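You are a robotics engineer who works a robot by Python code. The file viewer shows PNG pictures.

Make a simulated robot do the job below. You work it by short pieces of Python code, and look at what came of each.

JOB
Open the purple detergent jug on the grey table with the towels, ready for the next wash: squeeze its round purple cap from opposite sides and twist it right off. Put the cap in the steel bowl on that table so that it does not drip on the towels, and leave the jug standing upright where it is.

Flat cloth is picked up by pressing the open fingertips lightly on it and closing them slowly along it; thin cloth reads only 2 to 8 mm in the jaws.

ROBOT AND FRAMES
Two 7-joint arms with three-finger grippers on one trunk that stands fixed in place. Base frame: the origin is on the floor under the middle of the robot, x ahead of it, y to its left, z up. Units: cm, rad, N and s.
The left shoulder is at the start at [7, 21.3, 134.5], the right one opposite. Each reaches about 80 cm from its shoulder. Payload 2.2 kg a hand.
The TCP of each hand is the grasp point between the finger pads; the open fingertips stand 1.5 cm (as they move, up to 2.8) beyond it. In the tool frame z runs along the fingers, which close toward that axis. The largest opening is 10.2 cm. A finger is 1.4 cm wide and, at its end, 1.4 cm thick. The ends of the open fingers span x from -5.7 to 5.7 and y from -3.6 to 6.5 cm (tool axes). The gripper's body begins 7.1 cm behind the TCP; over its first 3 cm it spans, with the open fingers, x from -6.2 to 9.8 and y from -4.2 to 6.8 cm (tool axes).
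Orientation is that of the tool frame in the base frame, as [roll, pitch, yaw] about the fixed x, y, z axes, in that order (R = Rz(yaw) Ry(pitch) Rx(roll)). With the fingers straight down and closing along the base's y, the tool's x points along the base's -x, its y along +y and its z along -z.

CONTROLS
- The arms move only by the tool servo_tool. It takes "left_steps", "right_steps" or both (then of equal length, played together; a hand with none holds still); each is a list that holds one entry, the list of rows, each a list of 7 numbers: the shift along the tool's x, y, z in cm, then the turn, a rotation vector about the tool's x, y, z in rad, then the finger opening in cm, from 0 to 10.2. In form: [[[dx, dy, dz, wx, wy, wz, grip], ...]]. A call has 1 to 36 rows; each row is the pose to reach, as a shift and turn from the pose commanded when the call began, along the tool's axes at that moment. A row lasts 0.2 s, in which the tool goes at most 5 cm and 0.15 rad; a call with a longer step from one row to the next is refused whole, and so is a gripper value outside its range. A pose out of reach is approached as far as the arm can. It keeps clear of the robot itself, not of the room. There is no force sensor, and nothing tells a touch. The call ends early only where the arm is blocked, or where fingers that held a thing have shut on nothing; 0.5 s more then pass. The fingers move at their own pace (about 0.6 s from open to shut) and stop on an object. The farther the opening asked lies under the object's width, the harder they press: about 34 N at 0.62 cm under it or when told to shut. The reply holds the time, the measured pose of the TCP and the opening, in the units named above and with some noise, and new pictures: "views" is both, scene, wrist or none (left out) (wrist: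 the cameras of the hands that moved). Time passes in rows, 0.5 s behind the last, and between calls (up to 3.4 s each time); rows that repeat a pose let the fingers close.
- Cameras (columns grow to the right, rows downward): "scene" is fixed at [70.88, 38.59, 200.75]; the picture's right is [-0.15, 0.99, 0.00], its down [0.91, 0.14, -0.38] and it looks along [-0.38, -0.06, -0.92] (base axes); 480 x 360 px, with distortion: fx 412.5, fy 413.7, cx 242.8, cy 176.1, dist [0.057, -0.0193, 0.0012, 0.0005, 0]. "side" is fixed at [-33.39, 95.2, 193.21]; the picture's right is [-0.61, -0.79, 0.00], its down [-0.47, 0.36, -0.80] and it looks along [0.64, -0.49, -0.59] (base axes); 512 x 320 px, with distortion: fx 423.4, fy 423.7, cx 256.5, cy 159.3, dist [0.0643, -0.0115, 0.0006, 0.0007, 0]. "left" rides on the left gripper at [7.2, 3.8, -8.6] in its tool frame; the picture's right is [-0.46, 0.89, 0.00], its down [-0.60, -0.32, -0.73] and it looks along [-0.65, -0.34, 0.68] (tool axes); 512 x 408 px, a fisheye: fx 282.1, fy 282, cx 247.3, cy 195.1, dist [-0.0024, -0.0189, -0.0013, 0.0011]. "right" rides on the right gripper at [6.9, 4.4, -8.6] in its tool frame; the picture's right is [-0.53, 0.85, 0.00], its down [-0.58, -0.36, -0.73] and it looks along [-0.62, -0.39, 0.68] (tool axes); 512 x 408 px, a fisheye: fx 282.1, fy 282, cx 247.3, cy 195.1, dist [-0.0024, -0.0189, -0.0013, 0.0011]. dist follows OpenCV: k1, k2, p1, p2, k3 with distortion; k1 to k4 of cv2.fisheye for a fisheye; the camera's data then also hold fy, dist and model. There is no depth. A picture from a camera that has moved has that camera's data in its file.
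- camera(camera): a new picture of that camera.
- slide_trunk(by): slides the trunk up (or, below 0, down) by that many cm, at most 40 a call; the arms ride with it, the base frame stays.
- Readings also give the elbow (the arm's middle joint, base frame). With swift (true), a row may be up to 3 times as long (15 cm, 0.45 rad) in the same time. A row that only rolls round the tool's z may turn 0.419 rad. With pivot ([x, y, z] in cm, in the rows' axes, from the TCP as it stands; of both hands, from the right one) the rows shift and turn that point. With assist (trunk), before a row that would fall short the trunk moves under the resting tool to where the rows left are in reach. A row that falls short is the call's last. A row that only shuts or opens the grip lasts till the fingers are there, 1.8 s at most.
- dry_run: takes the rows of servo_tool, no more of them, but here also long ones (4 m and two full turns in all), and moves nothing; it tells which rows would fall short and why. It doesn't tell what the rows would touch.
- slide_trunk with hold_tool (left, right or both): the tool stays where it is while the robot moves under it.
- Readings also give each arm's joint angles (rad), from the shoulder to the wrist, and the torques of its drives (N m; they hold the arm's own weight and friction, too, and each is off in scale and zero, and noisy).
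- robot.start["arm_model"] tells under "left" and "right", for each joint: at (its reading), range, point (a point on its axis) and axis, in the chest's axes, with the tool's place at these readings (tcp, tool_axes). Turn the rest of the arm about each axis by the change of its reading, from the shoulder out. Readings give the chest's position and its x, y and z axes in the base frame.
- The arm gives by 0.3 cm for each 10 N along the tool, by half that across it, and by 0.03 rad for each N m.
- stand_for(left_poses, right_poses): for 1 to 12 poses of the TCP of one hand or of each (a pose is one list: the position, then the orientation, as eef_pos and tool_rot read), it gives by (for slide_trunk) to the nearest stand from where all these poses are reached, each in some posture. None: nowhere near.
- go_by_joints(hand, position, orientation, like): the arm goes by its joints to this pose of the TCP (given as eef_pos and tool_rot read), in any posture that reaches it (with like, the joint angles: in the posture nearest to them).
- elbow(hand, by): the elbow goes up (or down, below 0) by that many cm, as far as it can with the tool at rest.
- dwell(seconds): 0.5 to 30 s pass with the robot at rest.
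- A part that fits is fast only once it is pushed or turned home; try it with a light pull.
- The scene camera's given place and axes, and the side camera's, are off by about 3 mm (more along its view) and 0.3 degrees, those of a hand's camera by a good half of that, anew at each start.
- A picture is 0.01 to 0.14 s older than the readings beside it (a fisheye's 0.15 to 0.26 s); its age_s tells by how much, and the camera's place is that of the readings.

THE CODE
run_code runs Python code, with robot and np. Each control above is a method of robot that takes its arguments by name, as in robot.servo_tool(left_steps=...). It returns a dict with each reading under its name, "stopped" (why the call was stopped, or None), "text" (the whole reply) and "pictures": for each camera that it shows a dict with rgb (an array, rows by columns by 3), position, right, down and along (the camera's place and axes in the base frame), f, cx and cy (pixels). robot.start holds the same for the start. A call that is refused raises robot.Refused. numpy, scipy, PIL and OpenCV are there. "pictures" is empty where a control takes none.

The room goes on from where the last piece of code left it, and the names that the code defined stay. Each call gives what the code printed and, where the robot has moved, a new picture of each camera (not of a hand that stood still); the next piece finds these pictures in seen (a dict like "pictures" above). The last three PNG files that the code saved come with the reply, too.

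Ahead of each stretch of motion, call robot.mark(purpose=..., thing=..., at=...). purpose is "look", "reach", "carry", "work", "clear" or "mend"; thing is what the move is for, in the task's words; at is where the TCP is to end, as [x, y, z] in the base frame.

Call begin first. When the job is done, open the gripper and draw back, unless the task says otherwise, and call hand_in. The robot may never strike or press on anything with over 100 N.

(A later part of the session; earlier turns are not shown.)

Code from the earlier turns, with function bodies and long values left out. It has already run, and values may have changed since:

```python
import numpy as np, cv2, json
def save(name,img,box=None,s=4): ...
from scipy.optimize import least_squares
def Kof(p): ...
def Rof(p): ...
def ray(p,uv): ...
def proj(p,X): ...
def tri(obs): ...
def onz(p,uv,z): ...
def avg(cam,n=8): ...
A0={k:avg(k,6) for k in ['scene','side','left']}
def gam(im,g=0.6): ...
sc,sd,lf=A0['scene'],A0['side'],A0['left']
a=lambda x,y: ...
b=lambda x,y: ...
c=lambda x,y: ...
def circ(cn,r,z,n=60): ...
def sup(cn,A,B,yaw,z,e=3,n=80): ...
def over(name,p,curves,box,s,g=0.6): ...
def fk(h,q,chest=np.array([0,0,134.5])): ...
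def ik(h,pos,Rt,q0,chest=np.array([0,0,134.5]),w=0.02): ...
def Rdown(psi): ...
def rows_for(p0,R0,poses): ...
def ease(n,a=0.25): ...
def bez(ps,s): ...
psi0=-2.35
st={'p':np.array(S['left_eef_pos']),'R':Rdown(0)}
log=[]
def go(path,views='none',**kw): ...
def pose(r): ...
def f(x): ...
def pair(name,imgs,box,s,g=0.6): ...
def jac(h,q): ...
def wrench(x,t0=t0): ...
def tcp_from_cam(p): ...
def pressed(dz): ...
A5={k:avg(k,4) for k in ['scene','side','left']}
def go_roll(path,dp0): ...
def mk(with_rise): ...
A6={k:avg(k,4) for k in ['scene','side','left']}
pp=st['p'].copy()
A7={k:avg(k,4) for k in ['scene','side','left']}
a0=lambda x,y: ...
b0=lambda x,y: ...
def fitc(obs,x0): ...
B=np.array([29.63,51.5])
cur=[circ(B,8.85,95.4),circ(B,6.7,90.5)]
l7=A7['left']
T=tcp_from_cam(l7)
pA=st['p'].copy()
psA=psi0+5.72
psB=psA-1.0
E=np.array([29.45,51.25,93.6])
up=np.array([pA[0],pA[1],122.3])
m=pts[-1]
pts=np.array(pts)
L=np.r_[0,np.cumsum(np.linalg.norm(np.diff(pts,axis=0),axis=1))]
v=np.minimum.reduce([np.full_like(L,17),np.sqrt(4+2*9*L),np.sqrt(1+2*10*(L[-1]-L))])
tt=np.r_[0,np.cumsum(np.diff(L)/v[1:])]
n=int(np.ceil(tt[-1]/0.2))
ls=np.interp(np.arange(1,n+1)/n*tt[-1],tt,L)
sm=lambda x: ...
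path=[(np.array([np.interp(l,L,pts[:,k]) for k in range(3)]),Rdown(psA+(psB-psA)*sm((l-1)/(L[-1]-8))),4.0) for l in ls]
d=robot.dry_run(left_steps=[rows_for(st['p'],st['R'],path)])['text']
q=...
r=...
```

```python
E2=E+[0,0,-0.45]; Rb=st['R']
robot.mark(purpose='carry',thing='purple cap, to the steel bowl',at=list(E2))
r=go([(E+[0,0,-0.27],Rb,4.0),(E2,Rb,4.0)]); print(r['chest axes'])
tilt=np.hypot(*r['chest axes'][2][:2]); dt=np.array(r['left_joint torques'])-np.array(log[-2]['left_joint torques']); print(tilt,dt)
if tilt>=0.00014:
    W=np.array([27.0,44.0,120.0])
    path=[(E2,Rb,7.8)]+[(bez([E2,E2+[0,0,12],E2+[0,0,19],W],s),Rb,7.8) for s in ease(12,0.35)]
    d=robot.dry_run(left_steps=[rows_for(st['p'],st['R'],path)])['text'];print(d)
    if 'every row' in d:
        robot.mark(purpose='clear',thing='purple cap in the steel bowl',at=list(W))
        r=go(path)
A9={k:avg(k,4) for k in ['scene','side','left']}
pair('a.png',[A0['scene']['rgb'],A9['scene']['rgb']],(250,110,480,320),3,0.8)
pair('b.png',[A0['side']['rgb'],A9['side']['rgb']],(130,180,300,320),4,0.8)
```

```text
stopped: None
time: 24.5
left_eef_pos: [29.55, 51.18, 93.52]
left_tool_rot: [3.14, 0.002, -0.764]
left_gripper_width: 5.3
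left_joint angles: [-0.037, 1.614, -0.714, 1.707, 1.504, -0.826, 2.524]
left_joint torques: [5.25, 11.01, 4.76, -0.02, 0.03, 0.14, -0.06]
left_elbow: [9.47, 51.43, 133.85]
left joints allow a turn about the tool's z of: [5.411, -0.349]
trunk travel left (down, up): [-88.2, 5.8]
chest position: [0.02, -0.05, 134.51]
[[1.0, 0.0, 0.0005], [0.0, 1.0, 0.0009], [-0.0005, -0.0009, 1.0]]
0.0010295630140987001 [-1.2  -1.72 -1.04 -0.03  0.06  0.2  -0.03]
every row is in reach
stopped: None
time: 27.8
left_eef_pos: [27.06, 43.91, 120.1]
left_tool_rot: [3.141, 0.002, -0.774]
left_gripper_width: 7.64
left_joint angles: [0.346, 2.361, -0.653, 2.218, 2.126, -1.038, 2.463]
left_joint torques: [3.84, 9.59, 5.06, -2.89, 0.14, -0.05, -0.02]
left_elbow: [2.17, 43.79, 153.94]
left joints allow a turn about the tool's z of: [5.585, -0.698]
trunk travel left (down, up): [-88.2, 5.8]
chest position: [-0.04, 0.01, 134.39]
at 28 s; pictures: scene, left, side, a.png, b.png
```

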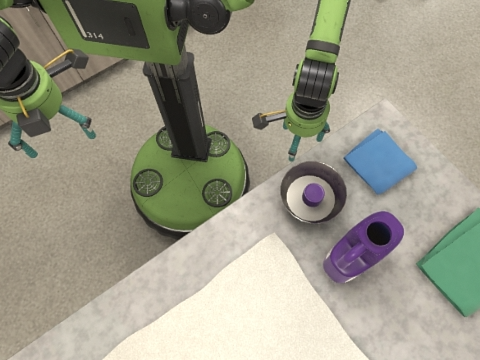

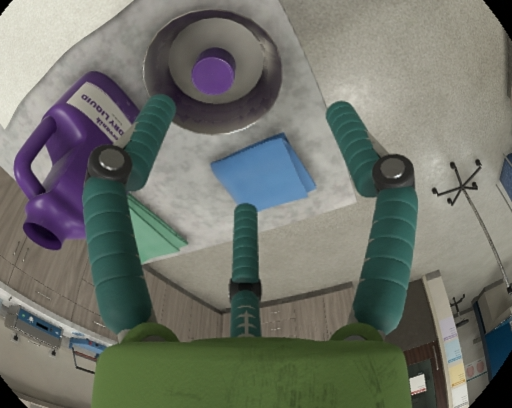

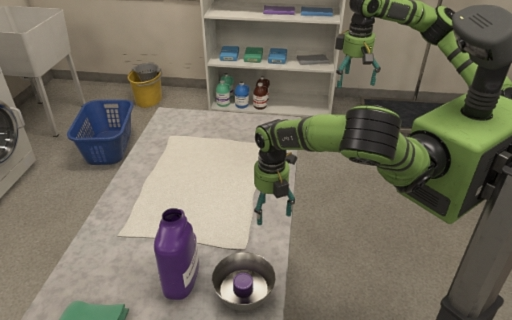

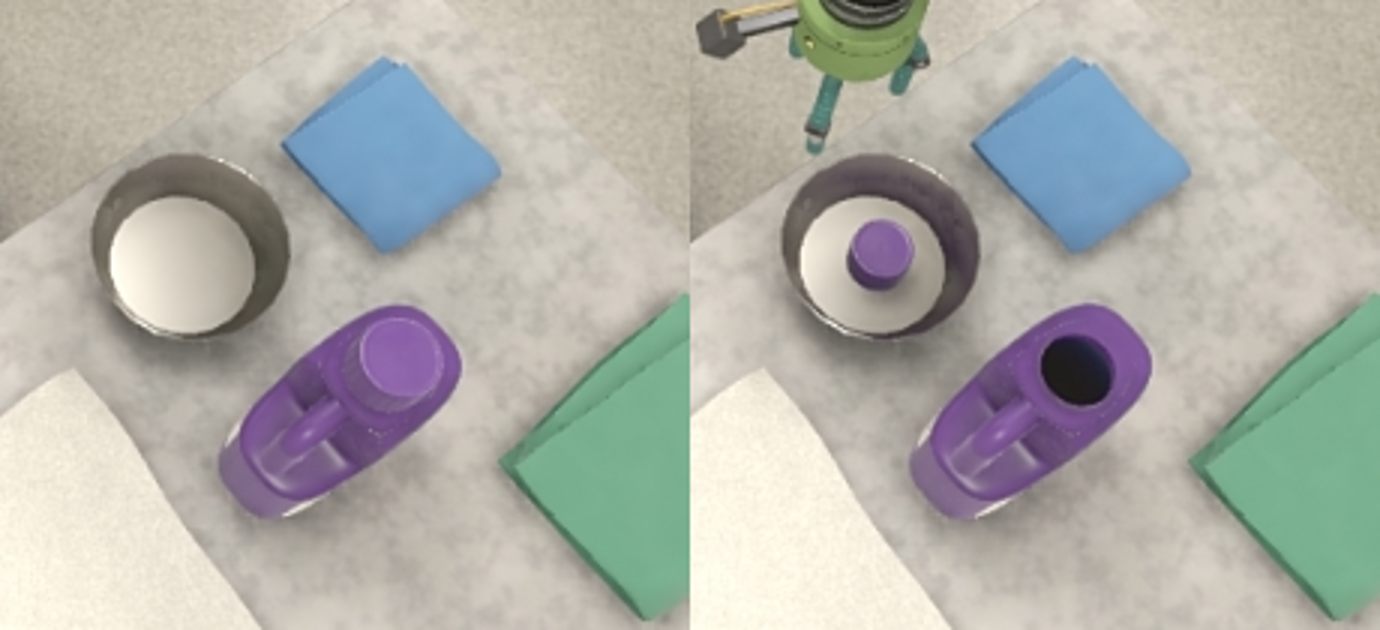

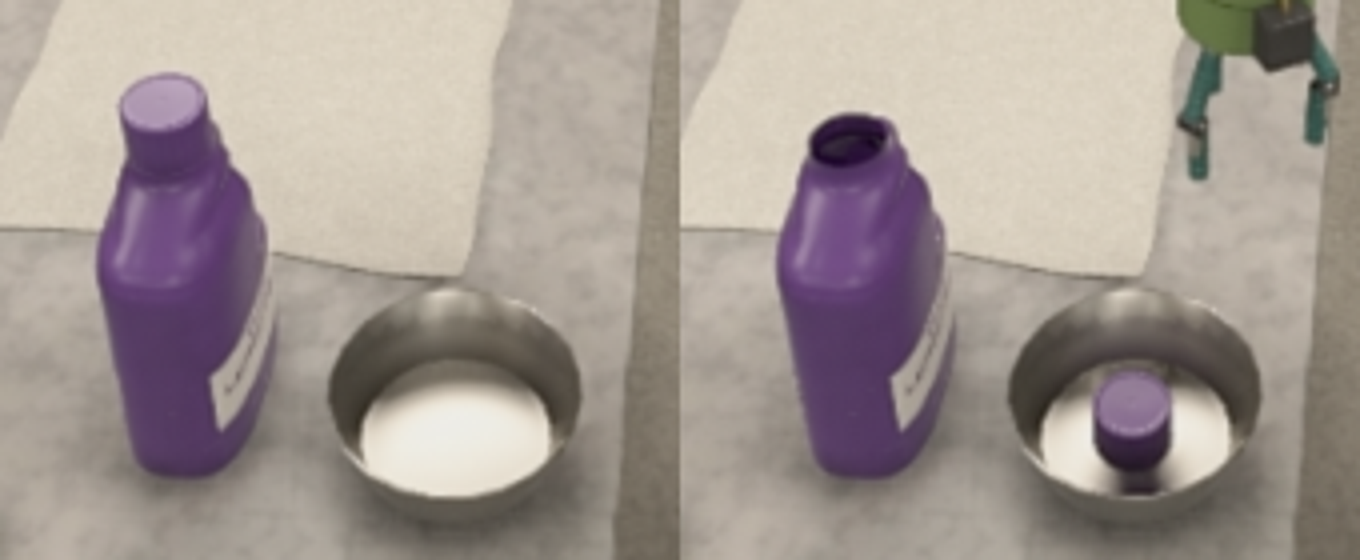

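Request:
hand_in()

```text
Handed in.
```

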